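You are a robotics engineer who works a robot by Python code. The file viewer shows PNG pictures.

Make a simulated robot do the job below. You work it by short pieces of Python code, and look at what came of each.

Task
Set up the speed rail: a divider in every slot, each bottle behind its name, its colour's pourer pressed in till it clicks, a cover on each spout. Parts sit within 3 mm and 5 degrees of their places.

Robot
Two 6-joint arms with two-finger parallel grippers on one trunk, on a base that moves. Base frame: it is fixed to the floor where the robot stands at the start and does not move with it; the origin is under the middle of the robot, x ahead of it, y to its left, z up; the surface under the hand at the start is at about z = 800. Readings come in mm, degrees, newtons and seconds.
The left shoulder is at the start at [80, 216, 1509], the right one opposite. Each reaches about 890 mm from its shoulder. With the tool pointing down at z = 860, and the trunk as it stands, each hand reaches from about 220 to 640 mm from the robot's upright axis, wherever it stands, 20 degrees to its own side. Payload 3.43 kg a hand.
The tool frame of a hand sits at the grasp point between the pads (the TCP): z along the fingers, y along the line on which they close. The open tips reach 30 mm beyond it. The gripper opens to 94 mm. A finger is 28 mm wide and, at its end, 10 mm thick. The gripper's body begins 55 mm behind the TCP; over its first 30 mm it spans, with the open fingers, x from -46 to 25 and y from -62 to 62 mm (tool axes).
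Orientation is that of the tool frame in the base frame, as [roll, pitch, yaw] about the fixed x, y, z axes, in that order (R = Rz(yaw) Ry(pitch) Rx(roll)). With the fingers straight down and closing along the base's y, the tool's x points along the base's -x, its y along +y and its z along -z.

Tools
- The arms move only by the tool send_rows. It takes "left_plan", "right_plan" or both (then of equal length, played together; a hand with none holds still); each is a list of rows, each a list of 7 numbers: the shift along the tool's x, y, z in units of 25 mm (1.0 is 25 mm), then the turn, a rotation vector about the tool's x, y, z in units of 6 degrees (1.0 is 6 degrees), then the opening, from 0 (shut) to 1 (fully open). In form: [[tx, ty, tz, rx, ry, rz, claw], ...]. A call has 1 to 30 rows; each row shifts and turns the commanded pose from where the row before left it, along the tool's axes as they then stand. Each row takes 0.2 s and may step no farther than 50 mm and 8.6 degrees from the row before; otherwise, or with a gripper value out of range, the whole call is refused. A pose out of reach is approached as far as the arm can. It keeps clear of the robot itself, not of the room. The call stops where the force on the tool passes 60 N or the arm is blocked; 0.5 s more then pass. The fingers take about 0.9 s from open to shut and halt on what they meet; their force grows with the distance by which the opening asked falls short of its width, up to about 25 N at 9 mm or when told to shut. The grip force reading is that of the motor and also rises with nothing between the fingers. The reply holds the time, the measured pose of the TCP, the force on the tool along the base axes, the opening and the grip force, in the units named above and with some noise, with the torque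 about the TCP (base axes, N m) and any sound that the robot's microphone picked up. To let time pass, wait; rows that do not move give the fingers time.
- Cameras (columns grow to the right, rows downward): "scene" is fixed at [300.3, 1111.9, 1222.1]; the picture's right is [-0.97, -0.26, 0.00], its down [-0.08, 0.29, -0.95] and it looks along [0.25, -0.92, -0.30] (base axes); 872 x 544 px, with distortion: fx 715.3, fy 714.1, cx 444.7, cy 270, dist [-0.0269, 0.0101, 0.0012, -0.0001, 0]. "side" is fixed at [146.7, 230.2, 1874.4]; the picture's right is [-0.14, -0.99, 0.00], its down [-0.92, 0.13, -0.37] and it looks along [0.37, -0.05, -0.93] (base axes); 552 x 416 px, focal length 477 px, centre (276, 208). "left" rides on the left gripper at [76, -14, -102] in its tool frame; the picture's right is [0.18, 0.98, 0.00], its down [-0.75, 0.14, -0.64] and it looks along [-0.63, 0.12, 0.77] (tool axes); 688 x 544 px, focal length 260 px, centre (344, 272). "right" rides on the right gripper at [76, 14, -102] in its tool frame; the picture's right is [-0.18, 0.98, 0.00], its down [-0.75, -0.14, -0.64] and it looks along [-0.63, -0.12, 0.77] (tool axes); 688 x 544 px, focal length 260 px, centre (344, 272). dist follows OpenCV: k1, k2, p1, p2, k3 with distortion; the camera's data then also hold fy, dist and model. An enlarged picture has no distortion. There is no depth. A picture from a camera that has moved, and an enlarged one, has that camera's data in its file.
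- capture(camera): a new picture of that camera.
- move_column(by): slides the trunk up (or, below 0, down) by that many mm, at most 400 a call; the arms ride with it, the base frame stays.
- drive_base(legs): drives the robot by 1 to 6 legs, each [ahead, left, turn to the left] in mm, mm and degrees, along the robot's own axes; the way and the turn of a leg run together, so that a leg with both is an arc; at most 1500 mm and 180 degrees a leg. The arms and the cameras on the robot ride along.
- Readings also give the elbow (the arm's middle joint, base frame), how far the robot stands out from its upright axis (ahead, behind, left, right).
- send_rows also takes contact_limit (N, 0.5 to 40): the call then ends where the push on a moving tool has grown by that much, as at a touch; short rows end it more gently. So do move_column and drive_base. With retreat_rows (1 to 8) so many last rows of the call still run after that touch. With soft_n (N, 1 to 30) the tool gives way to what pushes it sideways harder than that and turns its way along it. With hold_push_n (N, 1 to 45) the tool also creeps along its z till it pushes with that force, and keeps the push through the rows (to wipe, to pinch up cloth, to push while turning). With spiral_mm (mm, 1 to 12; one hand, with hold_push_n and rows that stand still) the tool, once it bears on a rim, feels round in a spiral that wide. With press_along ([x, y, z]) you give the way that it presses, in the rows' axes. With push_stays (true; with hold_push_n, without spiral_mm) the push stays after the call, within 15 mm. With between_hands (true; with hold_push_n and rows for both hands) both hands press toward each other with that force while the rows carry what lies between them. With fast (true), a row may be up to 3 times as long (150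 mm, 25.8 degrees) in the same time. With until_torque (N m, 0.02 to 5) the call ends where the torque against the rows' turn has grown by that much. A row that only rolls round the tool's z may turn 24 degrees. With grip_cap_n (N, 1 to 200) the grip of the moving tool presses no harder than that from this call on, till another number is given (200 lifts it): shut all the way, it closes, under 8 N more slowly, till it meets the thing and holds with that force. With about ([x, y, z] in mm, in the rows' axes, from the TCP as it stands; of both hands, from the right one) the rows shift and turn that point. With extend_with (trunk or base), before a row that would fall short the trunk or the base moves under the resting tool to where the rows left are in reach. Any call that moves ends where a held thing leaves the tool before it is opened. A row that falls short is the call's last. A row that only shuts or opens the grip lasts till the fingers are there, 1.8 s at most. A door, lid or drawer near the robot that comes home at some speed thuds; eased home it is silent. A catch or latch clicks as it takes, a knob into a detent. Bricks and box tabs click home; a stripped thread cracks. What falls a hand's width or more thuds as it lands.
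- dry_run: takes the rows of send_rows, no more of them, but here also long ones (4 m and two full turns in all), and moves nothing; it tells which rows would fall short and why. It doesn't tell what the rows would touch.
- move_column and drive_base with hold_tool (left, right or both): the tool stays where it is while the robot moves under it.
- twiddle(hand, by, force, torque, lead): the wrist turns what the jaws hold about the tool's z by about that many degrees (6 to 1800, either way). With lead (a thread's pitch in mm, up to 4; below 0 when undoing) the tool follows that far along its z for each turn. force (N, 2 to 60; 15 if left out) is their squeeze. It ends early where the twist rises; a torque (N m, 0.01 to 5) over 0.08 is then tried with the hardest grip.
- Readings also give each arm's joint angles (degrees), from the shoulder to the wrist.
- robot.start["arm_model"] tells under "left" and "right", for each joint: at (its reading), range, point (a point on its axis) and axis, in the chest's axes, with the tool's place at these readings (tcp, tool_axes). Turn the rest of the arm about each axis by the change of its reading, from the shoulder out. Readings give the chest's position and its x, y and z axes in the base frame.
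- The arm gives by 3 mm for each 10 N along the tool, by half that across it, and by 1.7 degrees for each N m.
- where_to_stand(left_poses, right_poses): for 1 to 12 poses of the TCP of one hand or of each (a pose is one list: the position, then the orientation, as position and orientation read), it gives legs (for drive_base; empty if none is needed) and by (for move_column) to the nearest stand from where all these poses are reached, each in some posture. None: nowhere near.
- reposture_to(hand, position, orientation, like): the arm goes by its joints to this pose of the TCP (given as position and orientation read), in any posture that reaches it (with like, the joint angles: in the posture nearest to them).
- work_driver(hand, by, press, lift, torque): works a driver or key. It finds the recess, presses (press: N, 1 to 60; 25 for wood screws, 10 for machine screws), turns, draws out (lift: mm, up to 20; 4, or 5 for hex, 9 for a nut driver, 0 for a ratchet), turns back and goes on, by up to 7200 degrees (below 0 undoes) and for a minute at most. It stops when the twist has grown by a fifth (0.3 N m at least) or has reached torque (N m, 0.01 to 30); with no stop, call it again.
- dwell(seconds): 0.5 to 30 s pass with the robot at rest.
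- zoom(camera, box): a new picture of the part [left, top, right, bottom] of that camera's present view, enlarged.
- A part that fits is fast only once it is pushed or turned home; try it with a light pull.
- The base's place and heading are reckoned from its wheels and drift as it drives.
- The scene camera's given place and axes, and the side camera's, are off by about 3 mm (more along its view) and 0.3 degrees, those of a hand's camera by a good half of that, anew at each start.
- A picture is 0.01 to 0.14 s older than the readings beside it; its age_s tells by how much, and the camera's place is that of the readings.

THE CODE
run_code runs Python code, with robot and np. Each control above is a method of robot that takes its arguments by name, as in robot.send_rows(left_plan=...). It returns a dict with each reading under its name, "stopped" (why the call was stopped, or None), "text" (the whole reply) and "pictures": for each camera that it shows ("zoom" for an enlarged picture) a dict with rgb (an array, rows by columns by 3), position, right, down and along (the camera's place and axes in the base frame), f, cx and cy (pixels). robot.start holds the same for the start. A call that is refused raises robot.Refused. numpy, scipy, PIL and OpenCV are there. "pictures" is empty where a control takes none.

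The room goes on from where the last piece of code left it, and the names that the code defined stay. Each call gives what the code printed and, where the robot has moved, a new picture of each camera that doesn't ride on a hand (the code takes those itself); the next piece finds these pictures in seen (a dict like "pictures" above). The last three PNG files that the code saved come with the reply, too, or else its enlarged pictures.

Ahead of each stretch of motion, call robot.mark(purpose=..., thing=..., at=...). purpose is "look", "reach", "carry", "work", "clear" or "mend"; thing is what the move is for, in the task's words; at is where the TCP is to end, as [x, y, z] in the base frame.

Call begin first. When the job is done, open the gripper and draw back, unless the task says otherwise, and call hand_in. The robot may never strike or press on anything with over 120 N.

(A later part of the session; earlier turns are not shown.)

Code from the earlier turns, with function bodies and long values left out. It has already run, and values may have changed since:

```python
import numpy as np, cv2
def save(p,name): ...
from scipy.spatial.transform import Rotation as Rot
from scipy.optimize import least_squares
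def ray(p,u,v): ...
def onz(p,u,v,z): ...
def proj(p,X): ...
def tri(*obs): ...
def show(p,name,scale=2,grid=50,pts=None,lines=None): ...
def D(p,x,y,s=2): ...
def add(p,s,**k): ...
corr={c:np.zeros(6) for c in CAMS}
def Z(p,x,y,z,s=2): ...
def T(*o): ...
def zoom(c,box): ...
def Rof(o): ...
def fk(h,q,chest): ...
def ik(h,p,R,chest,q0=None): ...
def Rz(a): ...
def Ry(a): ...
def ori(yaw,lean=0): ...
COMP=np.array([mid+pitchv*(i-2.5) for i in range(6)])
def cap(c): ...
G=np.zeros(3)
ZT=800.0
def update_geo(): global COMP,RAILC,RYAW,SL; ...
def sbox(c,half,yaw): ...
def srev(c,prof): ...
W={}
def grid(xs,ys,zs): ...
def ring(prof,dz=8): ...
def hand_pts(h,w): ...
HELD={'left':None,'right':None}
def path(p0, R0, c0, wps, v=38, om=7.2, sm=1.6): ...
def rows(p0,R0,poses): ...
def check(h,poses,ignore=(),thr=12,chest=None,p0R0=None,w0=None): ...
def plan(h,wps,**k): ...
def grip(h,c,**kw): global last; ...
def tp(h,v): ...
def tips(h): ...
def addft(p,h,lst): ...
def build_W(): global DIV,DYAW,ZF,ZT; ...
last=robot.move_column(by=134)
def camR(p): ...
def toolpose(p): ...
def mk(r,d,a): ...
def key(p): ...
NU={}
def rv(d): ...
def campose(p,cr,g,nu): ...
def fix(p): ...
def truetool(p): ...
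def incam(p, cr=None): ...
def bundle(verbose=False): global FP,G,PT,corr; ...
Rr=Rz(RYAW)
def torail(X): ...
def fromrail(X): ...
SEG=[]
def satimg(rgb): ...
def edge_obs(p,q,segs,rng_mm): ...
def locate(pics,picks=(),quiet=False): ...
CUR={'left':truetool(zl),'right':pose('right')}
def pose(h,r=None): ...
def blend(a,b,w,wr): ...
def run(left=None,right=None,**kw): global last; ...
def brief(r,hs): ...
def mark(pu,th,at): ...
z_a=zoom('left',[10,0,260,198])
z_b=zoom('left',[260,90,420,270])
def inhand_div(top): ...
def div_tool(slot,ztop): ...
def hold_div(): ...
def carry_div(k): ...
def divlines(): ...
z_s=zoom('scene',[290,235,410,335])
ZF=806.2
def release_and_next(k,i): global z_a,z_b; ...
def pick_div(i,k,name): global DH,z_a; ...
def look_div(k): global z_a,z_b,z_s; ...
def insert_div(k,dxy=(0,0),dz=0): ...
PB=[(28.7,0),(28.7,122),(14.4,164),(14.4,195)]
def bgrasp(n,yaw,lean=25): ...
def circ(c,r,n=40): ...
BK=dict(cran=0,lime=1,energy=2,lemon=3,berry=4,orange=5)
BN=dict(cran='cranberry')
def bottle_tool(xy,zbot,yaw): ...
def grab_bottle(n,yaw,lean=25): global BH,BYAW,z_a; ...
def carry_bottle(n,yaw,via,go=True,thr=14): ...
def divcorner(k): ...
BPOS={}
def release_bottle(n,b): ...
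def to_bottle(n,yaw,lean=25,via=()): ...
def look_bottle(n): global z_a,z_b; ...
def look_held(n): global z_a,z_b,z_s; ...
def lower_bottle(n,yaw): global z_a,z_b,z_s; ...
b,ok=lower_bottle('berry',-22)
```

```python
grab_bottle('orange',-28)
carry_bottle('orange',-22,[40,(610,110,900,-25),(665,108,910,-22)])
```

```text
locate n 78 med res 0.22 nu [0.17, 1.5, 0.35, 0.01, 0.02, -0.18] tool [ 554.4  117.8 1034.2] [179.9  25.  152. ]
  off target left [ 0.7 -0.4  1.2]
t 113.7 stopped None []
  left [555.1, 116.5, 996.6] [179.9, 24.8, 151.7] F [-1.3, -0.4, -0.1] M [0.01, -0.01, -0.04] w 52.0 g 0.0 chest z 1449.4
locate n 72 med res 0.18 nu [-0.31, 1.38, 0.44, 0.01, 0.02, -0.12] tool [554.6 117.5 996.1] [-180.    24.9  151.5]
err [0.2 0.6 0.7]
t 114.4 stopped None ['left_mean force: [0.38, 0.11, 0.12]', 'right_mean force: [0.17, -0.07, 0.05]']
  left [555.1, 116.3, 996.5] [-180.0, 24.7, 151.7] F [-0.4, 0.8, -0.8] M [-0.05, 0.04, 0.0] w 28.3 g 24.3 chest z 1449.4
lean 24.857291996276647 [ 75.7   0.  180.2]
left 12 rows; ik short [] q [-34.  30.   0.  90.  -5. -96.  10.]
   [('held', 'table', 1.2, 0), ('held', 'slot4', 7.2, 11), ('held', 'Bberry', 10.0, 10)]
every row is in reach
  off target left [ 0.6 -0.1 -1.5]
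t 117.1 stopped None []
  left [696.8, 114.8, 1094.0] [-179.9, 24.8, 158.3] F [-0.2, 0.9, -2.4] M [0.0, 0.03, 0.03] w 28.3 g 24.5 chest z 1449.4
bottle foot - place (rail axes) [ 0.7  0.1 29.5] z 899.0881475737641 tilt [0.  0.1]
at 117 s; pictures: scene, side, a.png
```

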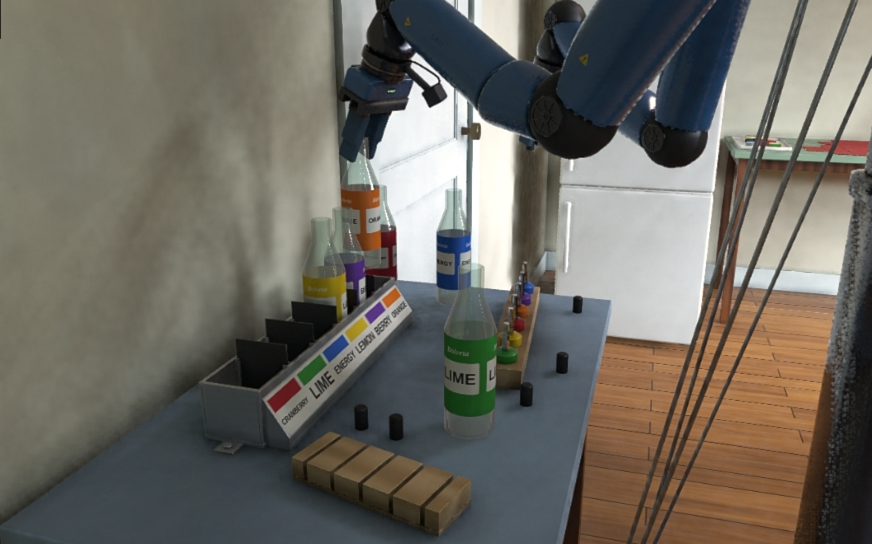

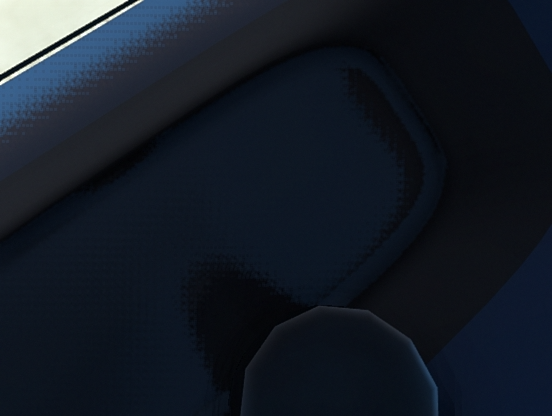

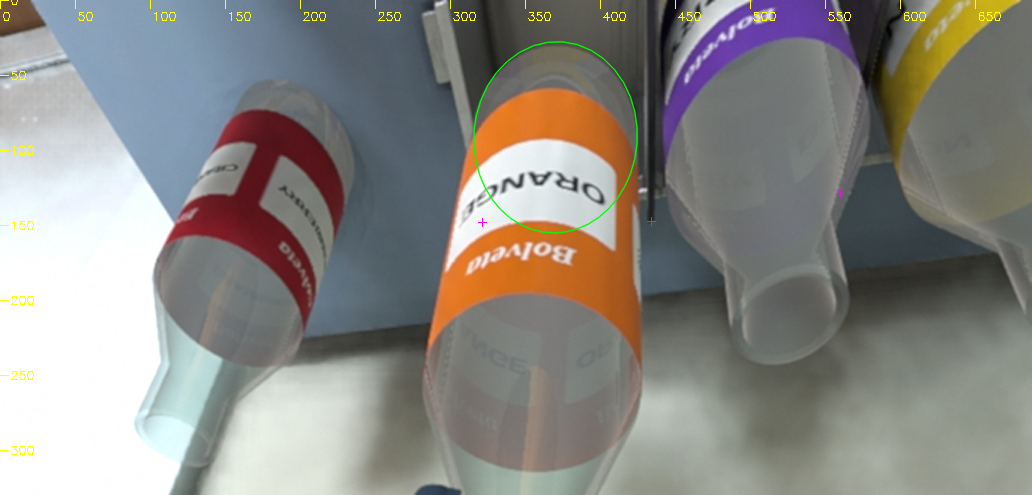

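```python
def release_bottle(n,b):
    BPOS[n]=b.copy();W['B'+n]=srev([*b[:2],ZF],PB);p,R=pose('left')
    mark('clear',BN.get(n,n)+' bottle',p+[-15,0,45]);grip('left',.46);HELD['left']=None
def to_bottle(n,yaw,lean=25,via=()):
    p,R=pose('left');g,Rg=bgrasp(n,yaw,lean);back=-R[:,2]*[1,1,0];back/=np.linalg.norm(back)
    ps=plan('left',[(p+back*18+[0,0,50],R,.46,24)]+[(v[:3],ori(v[3],lean),.55) for v in via]+[(g+[0,0,54],Rg,.55),(g+[0,0,39],Rg,.55,16)])
    b=check('left',ps,thr=16);d=robot.dry_run(left_plan=rows(*pose('left'),ps));print(d['text'])
    if min(v[0] for v in b.values())>5 and 'every row' in d['text']:
        mark('reach',BN.get(n,n)+' bottle',g);run(left=ps);look_bottle(n)
b,ok=lower_bottle('orange',-22)
if ok: release_bottle('orange',b);to_bottle('energy',-38)
```

```text
off target left [-0.8 -0.3 -0.6]
t 118.7 stopped None []
  left [695.4, 114.6, 1009.3] [-179.9, 24.9, 158.3] F [-0.5, 0.0, -2.7] M [0.0, 0.08, 0.0] w 28.3 g 25.4 chest z 1449.4
locate n 13 med res 0.04 nu [-0.71, 0.08, 0.02, 0.0, 0.03, -0.01] tool [ 696.4  115.1 1010.2] [-179.8   24.9  158.3]
  off target left [-0.1 -0.5  1.4]
t 119.9 stopped None []
  left [696.1, 114.4, 1002.3] [-180.0, 24.8, 158.3] F [-0.6, 0.4, 0.1] M [0.05, 0.09, -0.04] w 28.3 g 25.0 chest z 1449.7
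locate n 21 med res 0.08 nu [0.35, 0.38, 1.55, 0.03, 0.01, -0.05] tool [ 695.7  114.6 1001.6] [180.   24.8 158.2]
bottle foot - place (rail axes) [ -0.6  -0.3 -63.3] z 806.2834617962621 tilt [ 0. -0.]
t 120.6 stopped None ['left_mean force: [0.06, 0.3, 0.68]', 'right_mean force: [-0.17, 0.08, 0.24]']
  left [696.8, 114.5, 1000.4] [180.0, 24.7, 157.9] F [-0.9, -0.9, -0.2] M [-0.02, -0.01, -0.01] w 43.3 g 0.1 chest z 1449.6
left 10 rows; ik short [] q [-51.  28.   0.  82.  -5. -85.  12.]
   [('fing', 'Borange', 7.2, 1), ('fing', 'Bberry', 10.2, 0), ('fing', 'Benergy', 13.6, 9)]
every row is in reach
  off target left [ 0.4  0.2 -0.6]
t 123.0 stopped None []
  left [588.7, -23.5, 1033.8] [179.8, 24.6, 141.6] F [0.0, 1.0, 0.0] M [0.03, 0.0, 0.0] w 52.3 g 0.1 chest z 1449.6
locate n 29 med res 0.14 nu [0.18, 0.93, 0.08, 0.05, 0.0, -0.03] tool [ 588.7  -23.5 1033. ] [179.6  24.6 141.6]
at 123 s; pictures: scene, side, b.png, a.png
```

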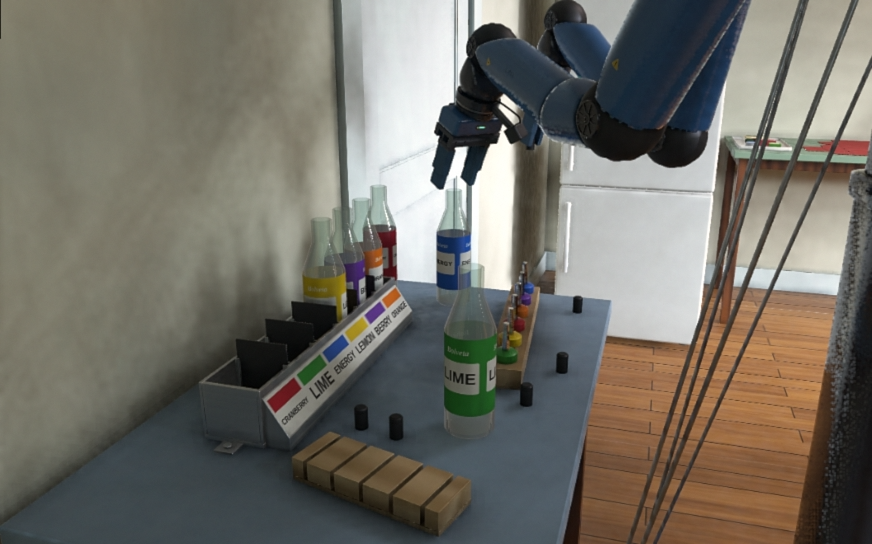

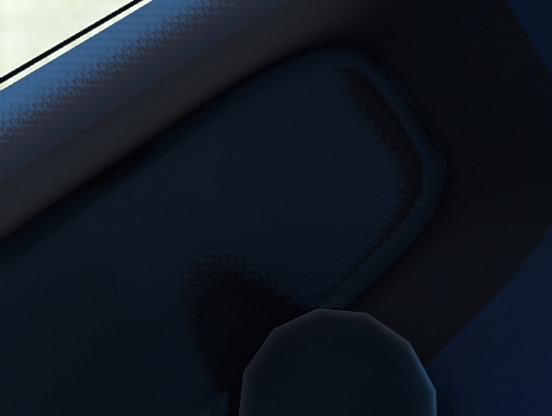

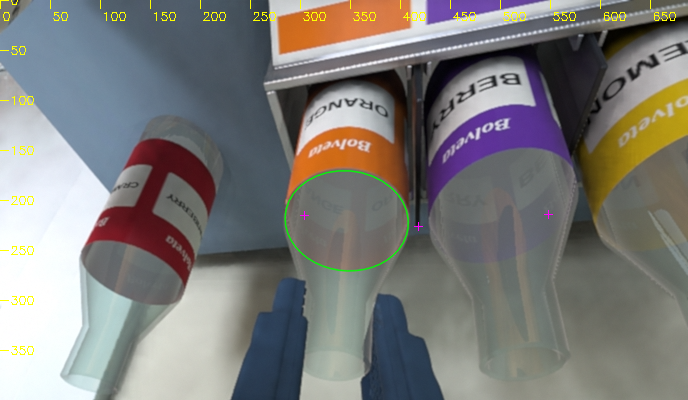

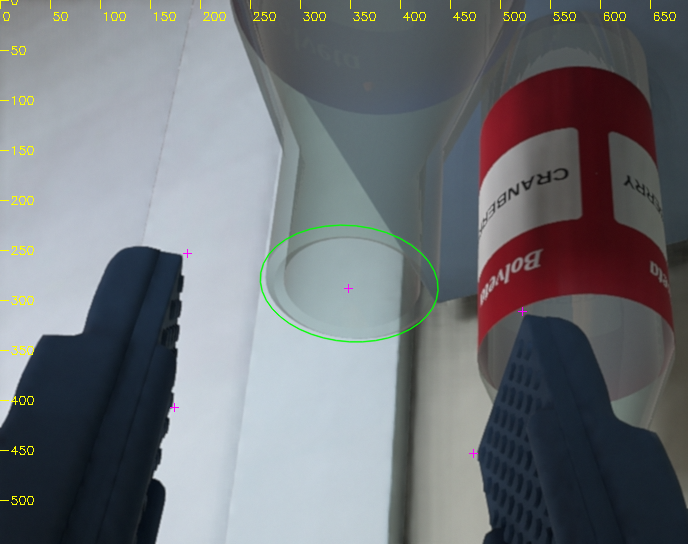

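```python
grab_bottle('energy',-38)
carry_bottle('energy',-8,[35,(585,90,870,-30),(600,290,905,-12),(655,321,910,-8)])
```

```text
locate n 29 med res 0.13 nu [0.2, 0.93, 0.07, 0.05, 0.0, -0.03] tool [ 588.8  -23.5 1032.9] [179.6  24.6 141.6]
  off target left [-2.4  1.1  0.3]
t 124.2 stopped None []
  left [585.9, -22.6, 995.7] [-179.9, 24.9, 141.7] F [-0.3, -0.1, 0.1] M [-0.01, -0.02, -0.01] w 52.3 g 0.0 chest z 1449.6
locate n 26 med res 0.12 nu [0.7, 1.7, 0.38, 0.05, -0.02, -0.02] tool [587.7 -22.9 995.8] [180.   25.1 141.7]
err [-0.6  0.7  0.4]
t 125.3 stopped None ['left_mean force: [0.19, 0.22, 0.55]', 'right_mean force: [0.13, 0.14, 0.09]']
  left [586.1, -22.7, 996.2] [-179.9, 25.2, 141.9] F [0.2, 0.4, 1.4] M [0.05, -0.03, 0.0] w 27.8 g 24.7 chest z 1449.6
lean 25.05029180761653 [ 75.4   0.  180. ]
left 20 rows; ik short [] q [ -13.   19.    0.  107.   -2. -102.    4.]
   [('held', 'table', 1.3, 0), ('held', 'slot1', 7.2, 19), ('held', 'slot2', 7.2, 19), ('held', 'Blemon', 11.3, 18)]
every row is in reach
  off target left [-1.3 -0.8 -1.7]
t 129.6 stopped None []
  left [698.7, 316.4, 1093.5] [-179.6, 24.9, 172.2] F [0.2, -0.1, -2.3] M [-0.04, 0.03, 0.02] w 27.8 g 24.9 chest z 1449.6
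bottle foot - place (rail axes) [-1.4 -1.3 29.6] z 899.1965665514374 tilt [0.1 0.3]
at 130 s; pictures: scene, side, a.png
```

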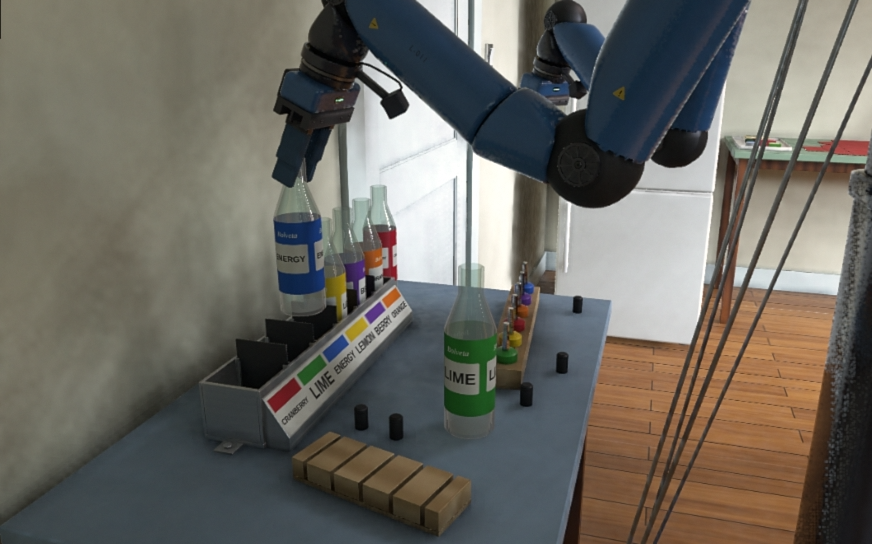

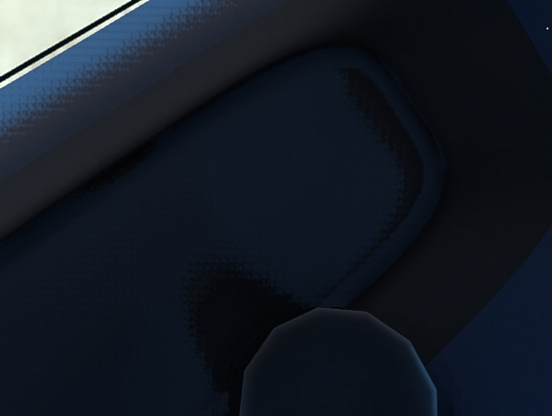

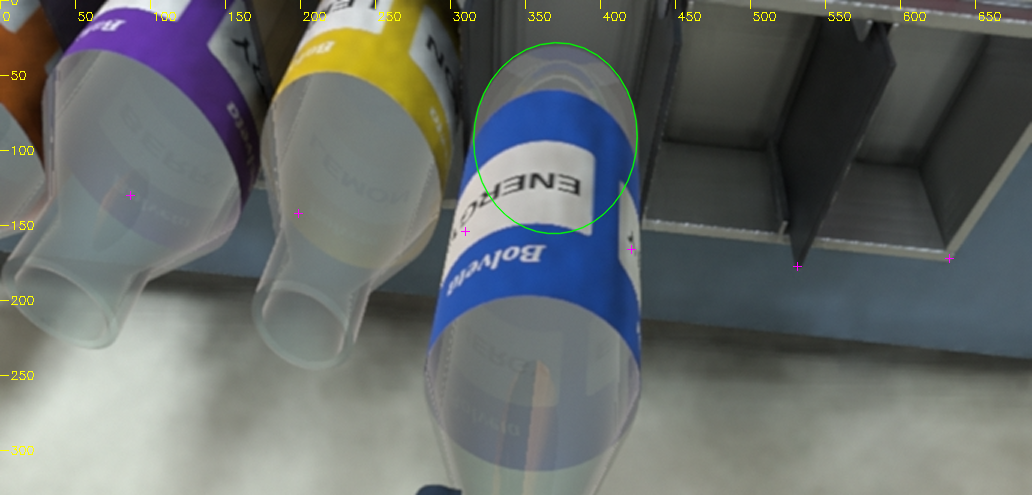

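```python
b,ok=lower_bottle('energy',-8)
if ok: release_bottle('energy',b);to_bottle('lime',-5)
```

```text
off target left [-1.3  1.2 -1. ]
t 131.2 stopped None []
  left [698.7, 318.4, 1008.6] [179.9, 24.8, 172.2] F [0.8, 0.2, -2.9] M [0.01, 0.03, -0.04] w 27.8 g 25.2 chest z 1448.8
locate n 60 med res 0.08 nu [-0.76, 0.86, 1.07, 0.13, 0.06, -0.05] tool [ 699.   317.2 1009.2] [179.7  24.9 172.1]
  off target left [-0.2  0.1  1.9]
t 132.1 stopped None []
  left [699.8, 317.3, 1002.5] [-179.7, 25.0, 172.4] F [-1.1, 0.9, 2.9] M [0.01, -0.05, 0.02] w 27.8 g 24.6 chest z 1448.7
locate n 59 med res 0.06 nu [-0.68, 1.1, 1.44, 0.13, 0.06, 0.02] tool [ 699.7  317.3 1003.1] [-179.9   25.2  172.3]
bottle foot - place (rail axes) [ -0.   -0.2 -61.5] z 808.1016958225456 tilt [-0.1  0.1]
at 132 s; pictures: scene, side, b.png
```

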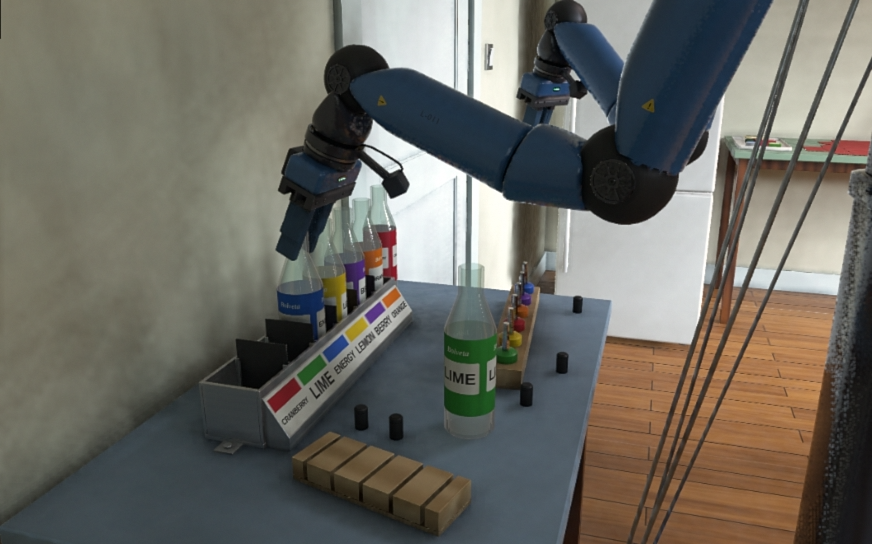

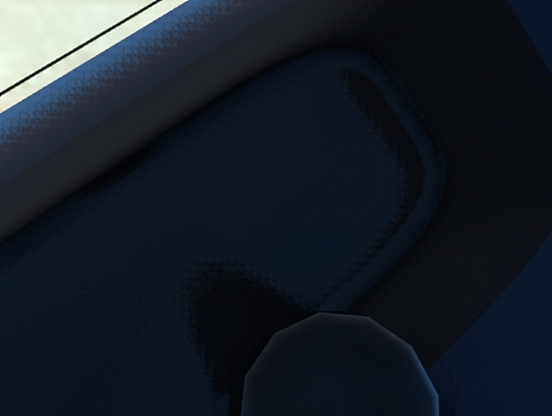

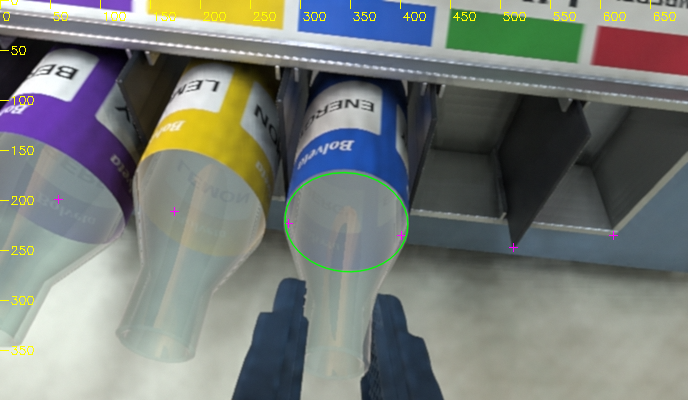

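```python
release_bottle('energy',b);to_bottle('lime',-5,lean=21)
```

```text
t 133.7 stopped None ['left_mean force: [0.06, -0.08, -0.67]', 'right_mean force: [0.13, 0.01, -0.1]']
  left [699.3, 317.2, 1004.0] [-179.8, 25.0, 172.5] F [0.4, -0.2, 0.4] M [0.02, -0.02, -0.01] w 43.0 g 0.1 chest z 1448.5
left 11 rows; ik short [] q [ -10.  -21.    0.  141.   -2. -100.    5.]
   [('fing', 'Benergy', 6.8, 0), ('fing', 'Blime', 14.1, 10), ('fing', 'Blemon', 15.0, 0)]
every row is in reach
  off target left [-0.3  1.2 -1.4]
t 136.2 stopped None []
  left [461.5, 387.5, 1033.3] [-179.9, 21.3, 174.7] F [0.2, 0.8, -0.5] M [-0.01, 0.0, 0.03] w 51.7 g 0.1 chest z 1448.4
locate n 97 med res 0.48 nu [0.23, 0.64, 1.22, 0.02, -0.04, -0.2] tool [ 461.9  388.  1033.7] [-179.9   21.4  174.6]
at 136 s; pictures: scene, side, a.png
```

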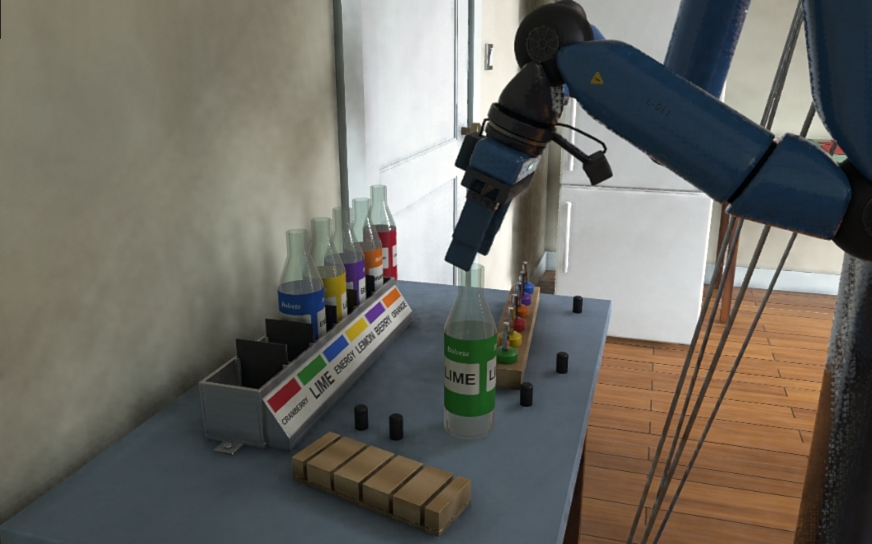

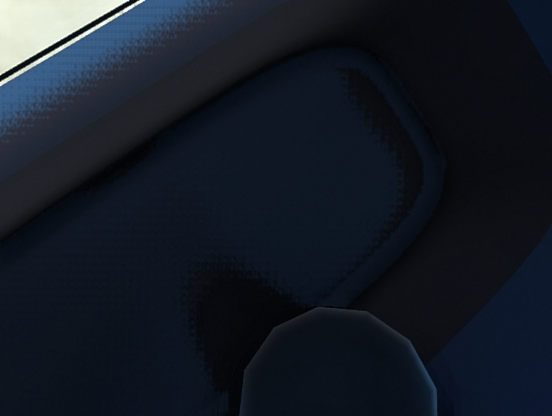

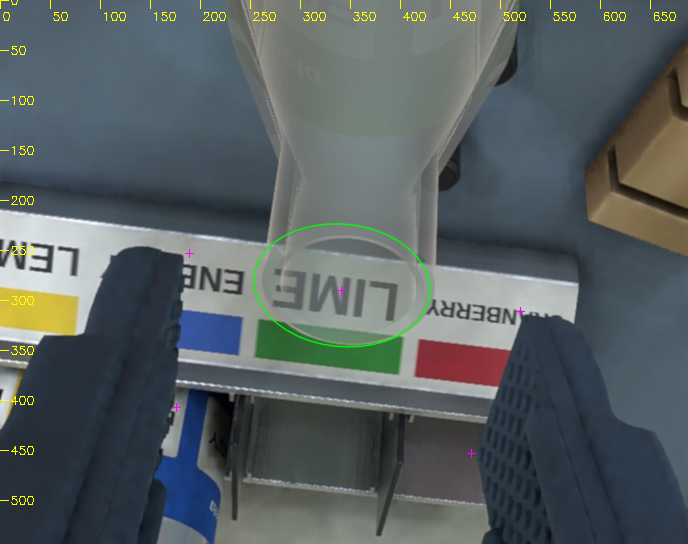

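```python
PT['Blime']=PT['Blime']+[0,.8,0]
grab_bottle('lime',-5,21)
carry_bottle('lime',-4,[48,(590,387,897,-5),(655,388,910,-4)])
```

```text
locate n 97 med res 0.47 nu [0.23, 0.61, 1.24, 0.03, -0.04, -0.2] tool [ 461.9  387.9 1033.8] [-179.9   21.4  174.6]
  off target left [-0.4 -0.8  0.6]
t 137.3 stopped None []
  left [461.4, 386.3, 996.3] [179.9, 20.5, 175.1] F [0.7, -0.5, 0.1] M [-0.02, 0.0, -0.03] w 51.7 g 0.0 chest z 1448.4
locate n 69 med res 0.43 nu [-0.77, 0.58, 0.78, 0.01, -0.01, -0.03] tool [460.8 387.4 996.6] [179.8  20.6 175.1]
err [-1.   0.3  0.9]
t 138.5 stopped None ['left_mean force: [-0.24, 0.11, 0.21]', 'right_mean force: [-0.27, -0.06, 0.07]']
  left [461.7, 386.3, 996.1] [179.9, 20.6, 175.2] F [0.3, -0.3, -0.1] M [-0.03, 0.05, 0.0] w 27.9 g 25.1 chest z 1448.4
lean 20.64093846690299 [ 62.5   0.  185.8]
left 15 rows; ik short [] q [  -5.   21.    0.  107.   -0. -107.    1.]
   [('held', 'table', 1.2, 0), ('held', 'slot1', 7.0, 14), ('held', 'slot0', 7.0, 14), ('held', 'Benergy', 10.8, 14)]
every row is in reach
  off target left [ 2.6  0.6 -1.4]
t 141.8 stopped None []
  left [705.1, 385.1, 1094.7] [-179.9, 21.0, 176.3] F [0.9, -0.1, -3.3] M [-0.02, -0.01, -0.04] w 27.9 g 25.1 chest z 1448.4
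bottle foot - place (rail axes) [ 2.8  0.2 29.7] z 899.3093432037604 tilt [-0.3  0.1]
at 142 s; pictures: scene, side, a.png
```

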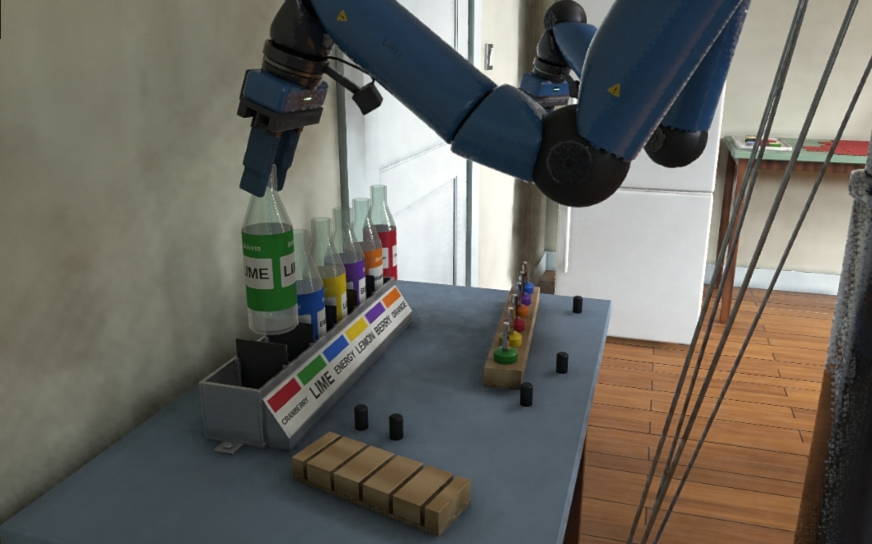

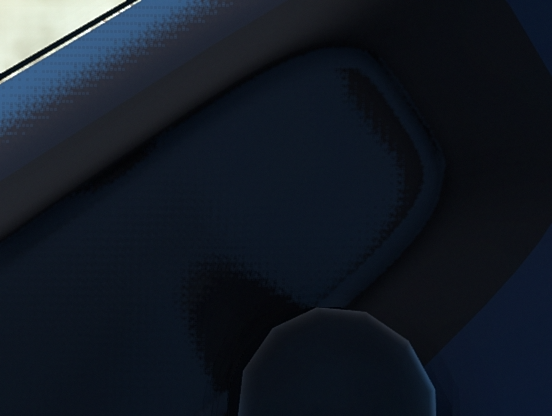

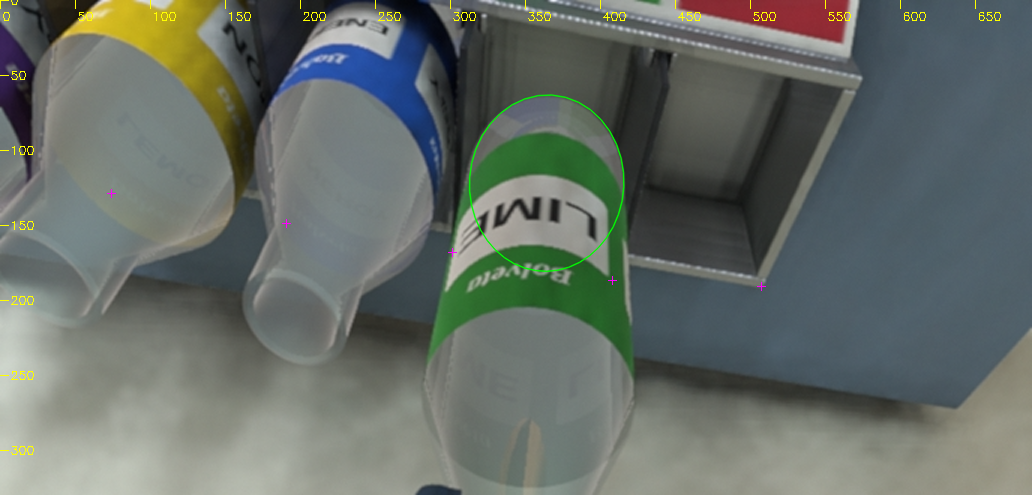

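```python
b,ok=lower_bottle('lime',-4)
ok=np.linalg.norm((b-COMP[1])[:2])<1.5 and b[2]<ZF+2.4 and last['left_ft_force'][2]>-1.2
if ok: release_bottle('lime',b);to_bottle('cran',-36,lean=28,via=[(680,250,1066,-16),(700,60,1062,-31)])
```

```text
off target left [-0.1 -0.4  0.2]
t 143.6 stopped None []
  left [702.4, 384.1, 1010.7] [-179.8, 20.4, 175.8] F [-0.4, 0.6, -3.0] M [0.0, 0.03, 0.02] w 27.9 g 24.7 chest z 1449.3
locate n 60 med res 0.12 nu [-0.07, 0.42, 0.67, 0.03, 0.05, -0.05] tool [ 701.8  383.4 1011.9] [-179.8   20.4  175.7]
  off target left [-0.  -0.3  0.1]
t 144.5 stopped None []
  left [702.5, 384.2, 1001.6] [-179.9, 20.6, 176.1] F [0.3, -0.3, 1.4] M [-0.01, 0.04, 0.0] w 27.9 g 25.2 chest z 1449.4
locate n 58 med res 0.1 nu [-0.09, -0.44, 1.42, 0.03, 0.05, -0.04] tool [ 703.   384.3 1002.5] [-180.    20.7  176. ]
bottle foot - place (rail axes) [  0.7  -0.3 -63. ] z 806.6269978365602 tilt [-0.1  0. ]
t 145.3 stopped None ['left_mean force: [0.07, -0.29, 0.13]', 'right_mean force: [0.15, 0.04, 0.01]']
  left [703.6, 385.5, 999.8] [-179.9, 20.6, 176.1] F [-1.1, 0.6, -0.9] M [-0.01, -0.01, 0.0] w 42.9 g 0.0 chest z 1449.3
left 16 rows; ik short [] q [-41.  43.   0.  54.  -3. -69.   6.]
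   [('fing', 'Blime', 7.0, 0), ('fing', 'Bcran', 13.2, 15), ('fing', 'Benergy', 15.8, 0)]
every row is in reach
  off target left [ 1.4  0.  -0.2]
t 148.9 stopped None []
  left [720.8, -21.6, 1033.9] [-179.9, 27.8, 144.1] F [0.1, 0.3, 0.3] M [0.01, -0.01, -0.04] w 52.2 g 0.0 chest z 1449.3
locate n 0 med res None nu [0.0, 0.0, 0.0, 0.0, 0.0, 0.0] tool [ 719.9  -22.3 1033.4] [-179.9   27.8  144.2]
at 149 s; pictures: scene, side, b.png, a.png
```

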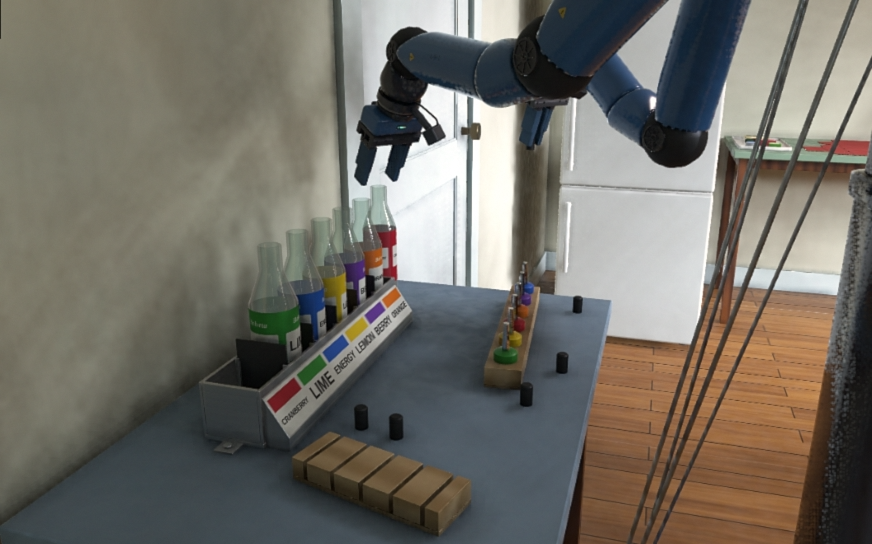

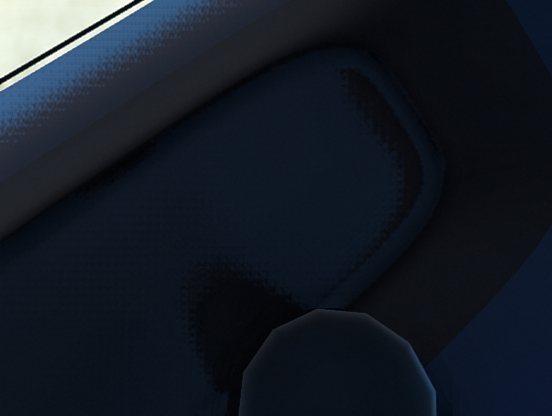

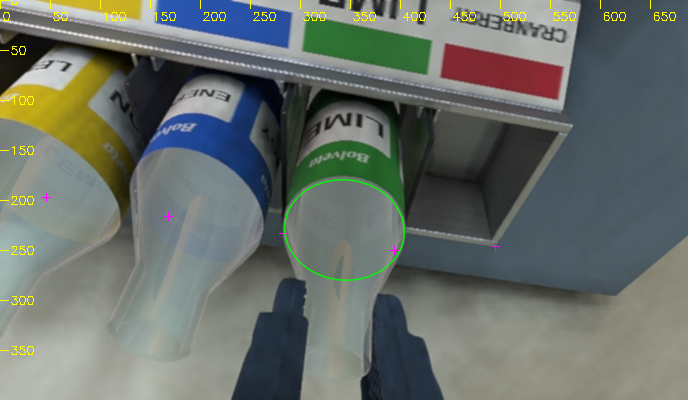

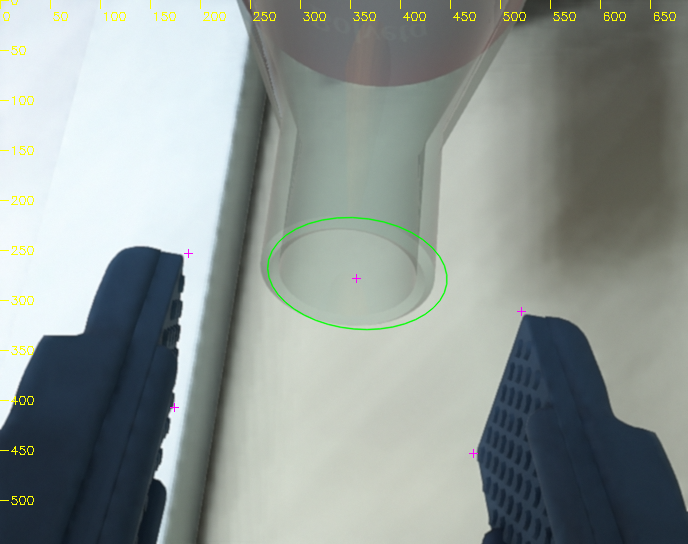

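```python
NU0={'left':np.array([0,.7,.9,0.04,0.04,-.06]),'right':np.zeros(6)}
def locate(pics,picks=(),quiet=False):
    k=key(pics[0]);nu0=NU0[k[0]];nu=nu0.copy()
    def cam(p,nu):
        q=dict(p);q['position'],R2=campose(p,corr,G,nu);q['right'],q['down'],q['along']=R2.T;return q
    for rng in(3.2,1.5,1.0):
        E=[(p,edge_obs(p,cam(p,nu),SEG,rng)) for p in pics]
        E=[(p,np.array([o[0] for o in e]),np.array([o[1] for o in e]),np.array([o[2] for o in e])) for p,e in E if e]
        def f(nu,det=False):
            r=[np.zeros(0)]
            for p,X,U,Nn in E:
                q=cam(p,nu);zc=(X-q['position'])@q['along'];r.append(((proj(q,X)-U)*Nn).sum(1)*zc/q['f']/(.4*np.maximum(1,zc/230)))
            for (p,u,v),X in picks:
                q=cam(p,nu);r.append((proj(q,X)[0]-[u,v])*((X-q['position'])@q['along'])/q['f']/.2)
            r=np.concatenate(r)
            return r if det else np.r_[r,(nu-nu0)/[.7,.7,.7,.1,.1,.1]]
        nu=least_squares(f,nu,loss='soft_l1',f_scale=1.5).x
    NU[k]=nu;r=f(nu,True);t,R=truetool(pics[0])
    if not quiet: print('locate n',len(r),'med res',round(float(np.median(np.abs(r))*.4),2) if len(r) else None,'nu',[round(float(a),2) for a in nu],'tool',t,Rot.from_matrix(R).as_euler('xyz',degrees=True))
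    return t,R
CUR['left']=locate([z_b],picks=[(D(z_b,348,275,1),PT['Bcran'])])
n='cran';yaw=-36;g,Rg=bgrasp(n,yaw,28)
mark('reach','cranberry bottle',g);run(left=plan('left',[(g,Rg,.55,15)],sm=1.2))
z_a=zoom('left',[250,170,440,320]);CUR['left']=blend(CUR['left'],locate([z_a]),.5,.5);p,R=pose('left');print('err',p-g)
grip('left',0.0);assert 24<last['left_width']<31
top=R.T@(PT['B'+n]-p);up=R.T@np.array([0,0,1.]);top[1]=0;up[1]=0;up/=np.linalg.norm(up)
ln=np.degrees(np.arctan2(-up[0],-up[2]));BYAW=yaw;BH=(top-up*(PT['B'+n][2]-ZT),ori(yaw,ln));print('lean',ln,BH[0])
HELD['left']=BH[0]+ring(PB)@BH[1];del W['B'+n]
carry_bottle('cran',0,[32,(610,10,860,-36),(590,130,885,-28),(605,410,905,-4),(655,457,910,0)])
```

```text
locate n 2 med res 0.06 nu [0.25, 1.4, 0.79, 0.05, 0.04, -0.06] tool [ 720.2  -20.9 1034.2] [-179.9   27.8  144.1]
  off target left [ 0.4  0.7 -3.6]
t 150.1 stopped None []
  left [719.8, -20.9, 991.5] [180.0, 28.0, 144.2] F [0.4, 0.5, -0.2] M [0.03, 0.0, 0.0] w 52.2 g 0.1 chest z 1449.3
locate n 0 med res None nu [0.0, 0.7, 0.9, 0.04, 0.04, -0.06] tool [719.5 -21.6 992.6] [-179.9   28.   144.1]
err [ 0.1  0.1 -1.6]
t 151.1 stopped None ['left_mean force: [0.14, -0.28, 0.4]', 'right_mean force: [-0.17, 0.2, -0.23]']
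  left [719.1, -20.7, 994.2] [180.0, 28.0, 144.2] F [0.2, -0.4, 1.5] M [-0.05, -0.02, 0.03] w 28.8 g 25.0 chest z 1449.3
lean 28.020194708908434 [ 83.7   0.  173.8]
left 27 rows; ik short [] q [  3.  17.   0. 110.   2. -99.  -3.]
   [('held', 'table', 1.3, 0), ('held', 'slot0', 7.2, 26), ('held', 'Blime', 11.4, 26)]
every row is in reach
  off target left [-1.5 -0.  -0.3]
t 156.9 stopped None []
  left [701.9, 451.9, 1092.6] [-179.9, 28.2, 179.9] F [0.6, -0.3, -3.2] M [-0.02, 0.03, 0.06] w 28.1 g 25.1 chest z 1449.3
bottle foot - place (rail axes) [-0.1 -0.2 30.4] z 900.0361912432751 tilt [-0.2  0. ]
at 157 s; pictures: scene, side, a.png
```

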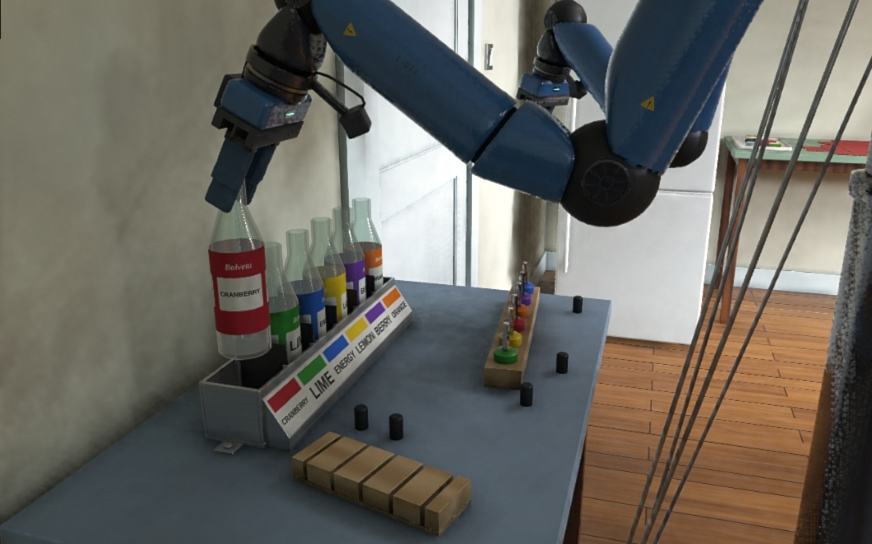

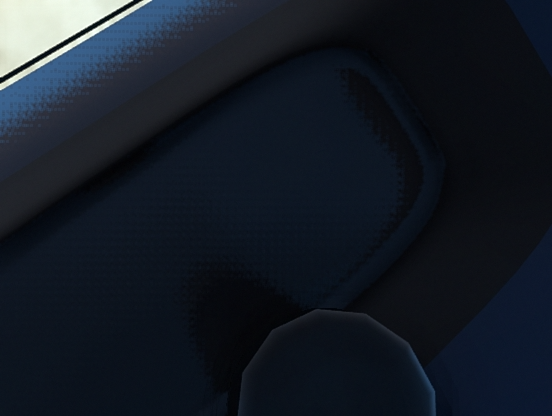

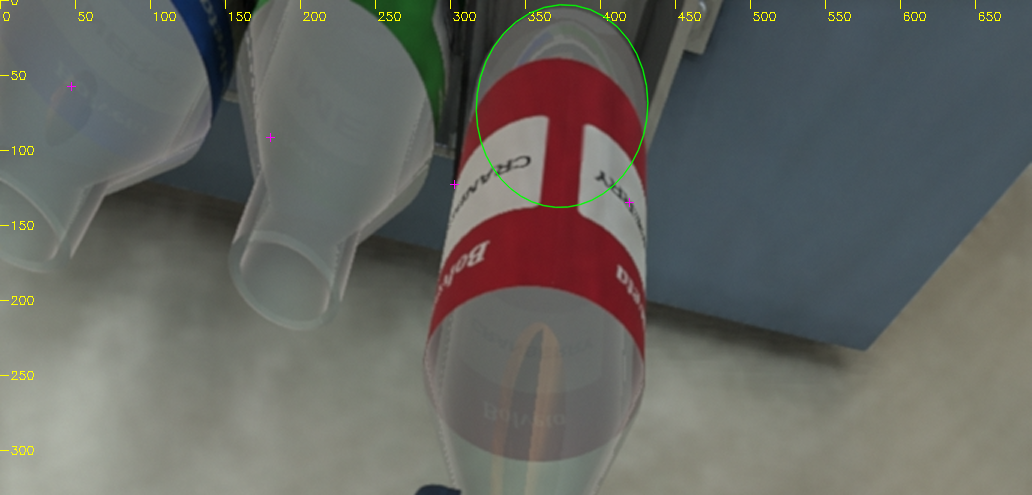

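```python
b,ok=lower_bottle('cran',0)
p,R=locate([z_a],quiet=True);up=R@BH[1].T@[0,0,1]
z_s=zoom('scene',[150,235,370,405]);show(fix(z_s),'a.png',1.25,lines=[circ(b+up*h,r) for h,r in((122,28.7),(194.6,14.4))]+[circ([*BPOS[n][:2],ZF+195],14.4) for n in BPOS])
```

```text
off target left [ 0.1  1.4 -0.8]
t 158.7 stopped None []
  left [703.5, 453.3, 1006.5] [-179.8, 28.2, -179.6] F [-0.1, 0.6, -2.4] M [-0.01, 0.03, 0.0] w 28.1 g 24.8 chest z 1449.3
locate n 9 med res 0.01 nu [-0.07, 0.46, 0.82, 0.03, 0.04, -0.06] tool [ 702.9  452.6 1007.3] [-179.9   28.1 -179.6]
  off target left [-1.   0.6  1.9]
t 159.8 stopped None []
  left [702.4, 452.5, 1000.2] [179.8, 28.2, 179.9] F [1.5, 0.5, 4.0] M [0.03, 0.08, -0.04] w 28.1 g 24.6 chest z 1448.3
locate n 10 med res 0.03 nu [-0.39, -0.04, 0.59, 0.01, 0.06, -0.06] tool [ 702.9  452.2 1001.6] [180.   28.3 179.9]
bottle foot - place (rail axes) [  0.5   0.4 -60.7] z 808.9341486763419 tilt [-0.3 -0. ]
at 160 s; pictures: scene, side, b.png, a.png
```

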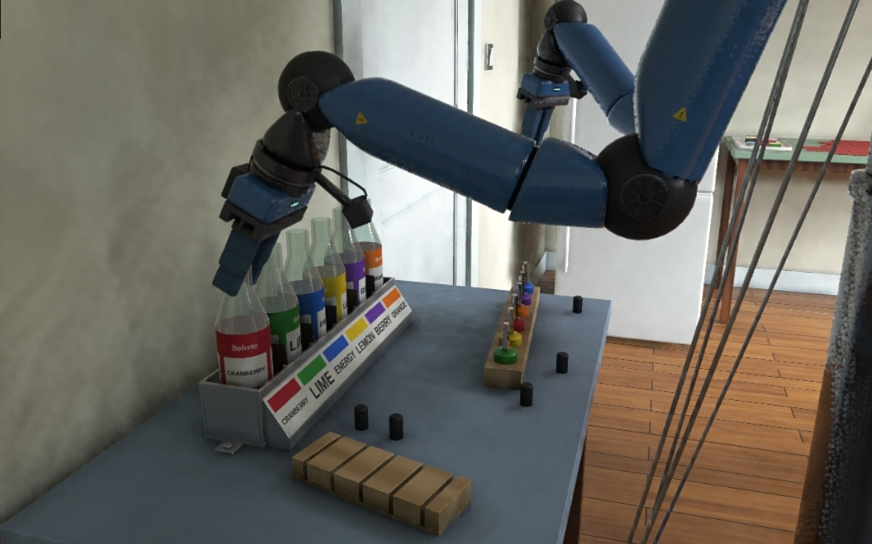

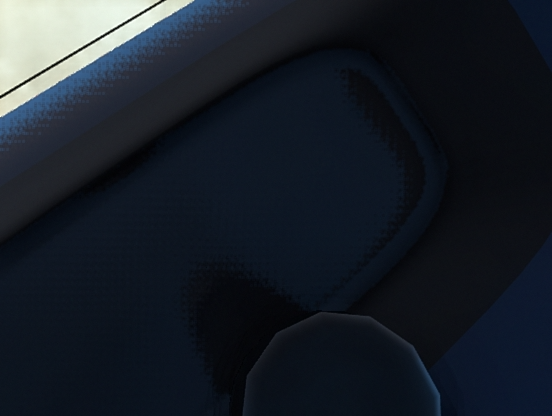

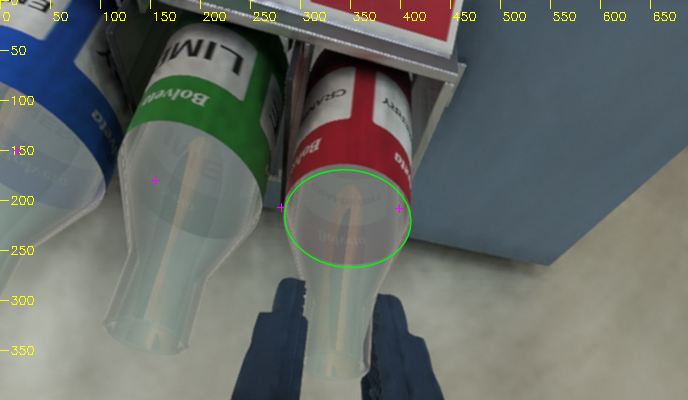

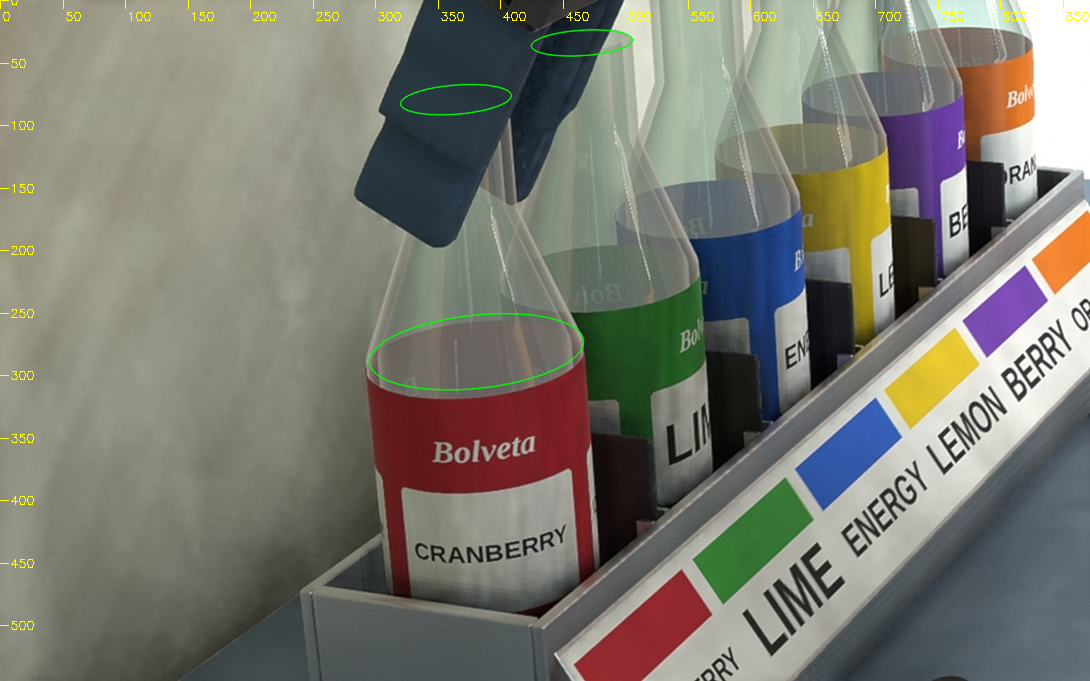

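```python
release_bottle('cran',b)
mark('clear','cranberry bottle',pose('left')[0]+[0,0,26])
z0=last['chest position'][2];last=robot.move_column(by=26);brief(last,['left','right'])
for h in CUR: CUR[h]=blend((CUR[h][0]+[0,0,26],CUR[h][1]),pose(h,last),.5,.5)
PK=dict(g='lime',y='lemon',r='cran',o='orange',p='berry',b='energy');PN=dict(g='green',y='yellow',r='red',o='orange',p='purple',b='blue')
ZK=float(np.mean([PT[k][2] for k in('kNL','kNR','kFR','kFL')]));print('rack top',ZK,[PT['s'+c] for c in 'gyropb'])
PP=[(15.9,0),(15.9,9.5),(12,12.5),(5,12.6),(3.7,52.5)]
for c in 'gyropb': W['s'+c]=srev([*PT['s'+c][:2],ZK],PP)
RP_=ori(2)
def pgrasp(c): return np.array([*PT['s'+c][:2],ZK+31.3])
def look_pourer(c):
    global z_a,z_b
    z_a=zoom('left',[0,150,688,330]);CUR['left']=locate([z_a]);x=PT['s'+c]
    z_b=zoom('left',[255,130,435,272]);show(fix(z_b),'a.png',1,pts=np.vstack([x,tips('left')]),lines=[circ([*x[:2],ZK+9.5],15.9)])
def to_pourer(c,first):
    p,R=pose('left');g=pgrasp(c)
    mid=np.array([560,p[1]*.4+g[1]*.6,1000])
    ps=plan('left',first+[(mid,RP_,.48),(g+[4,0,82],RP_,.48),(g+[0,0,58],RP_,.48,22),(g+[0,0,22],RP_,.48,20)])
    b=check('left',ps,thr=12);d=robot.dry_run(left_plan=rows(*pose('left'),ps));print(d['text'])
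    if min(v[0] for v in b.values())>3.5 and 'every row' in d['text']:
        mark('reach',PN[c]+' pourer',g);run(left=ps);look_pourer(c)
p,R=pose('left');to_pourer('g',[(p+[-50,0,18],R,.46,28)])
```

```text
t 161.0 stopped None ['left_mean force: [-0.03, -0.19, -0.36]', 'right_mean force: [-0.17, 0.02, -0.18]']
  left [704.1, 452.7, 1000.7] [180.0, 28.0, 179.9] F [-0.6, 0.4, 0.1] M [0.01, 0.02, 0.0] w 43.2 g 0.0 chest z 1448.2
t 162.1 stopped None []
  left [703.7, 453.9, 1025.2] [180.0, 28.0, 179.9] F [-0.5, -0.2, 0.0] M [-0.02, -0.01, 0.01] w 43.2 g 0.0 chest z 1475.1
  right [500.1, -278.9, 1098.8] [-179.9, 19.2, 145.0] F [-0.4, 0.0, 0.2] M [-0.02, 0.01, 0.01] w 14.9 g 25.2 chest z 1475.1
rack top 827.4245979456597 [array([451.8, 248.5, 879.1]), array([455.8, 192.7, 879.1]), array([459.9, 137. , 879.2]), array([463.6,  81.1, 879.1]), array([467.6,  25.4, 879.1]), array([471.7, -30.3, 879.1])]
left 15 rows; ik short [] q [-35.  -7.   0.  99.   0. -92.  37.]
   [('fing', 'Bcran', 6.5, 0)]
every row is in reach
  off target left [-0.1 -0.6  2.4]
t 165.3 stopped None []
  left [451.7, 247.9, 883.1] [179.9, 0.0, -178.1] F [0.3, -0.2, -0.8] M [0.03, -0.02, -0.03] w 45.1 g 0.0 chest z 1475.1
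locate n 31 med res 0.12 nu [0.16, 0.13, 2.19, 1.43, -0.03, -0.32] tool [453.3 247.6 884.1] [ 178.5    0.2 -178.4]
at 165 s; pictures: scene, side, a.png
```

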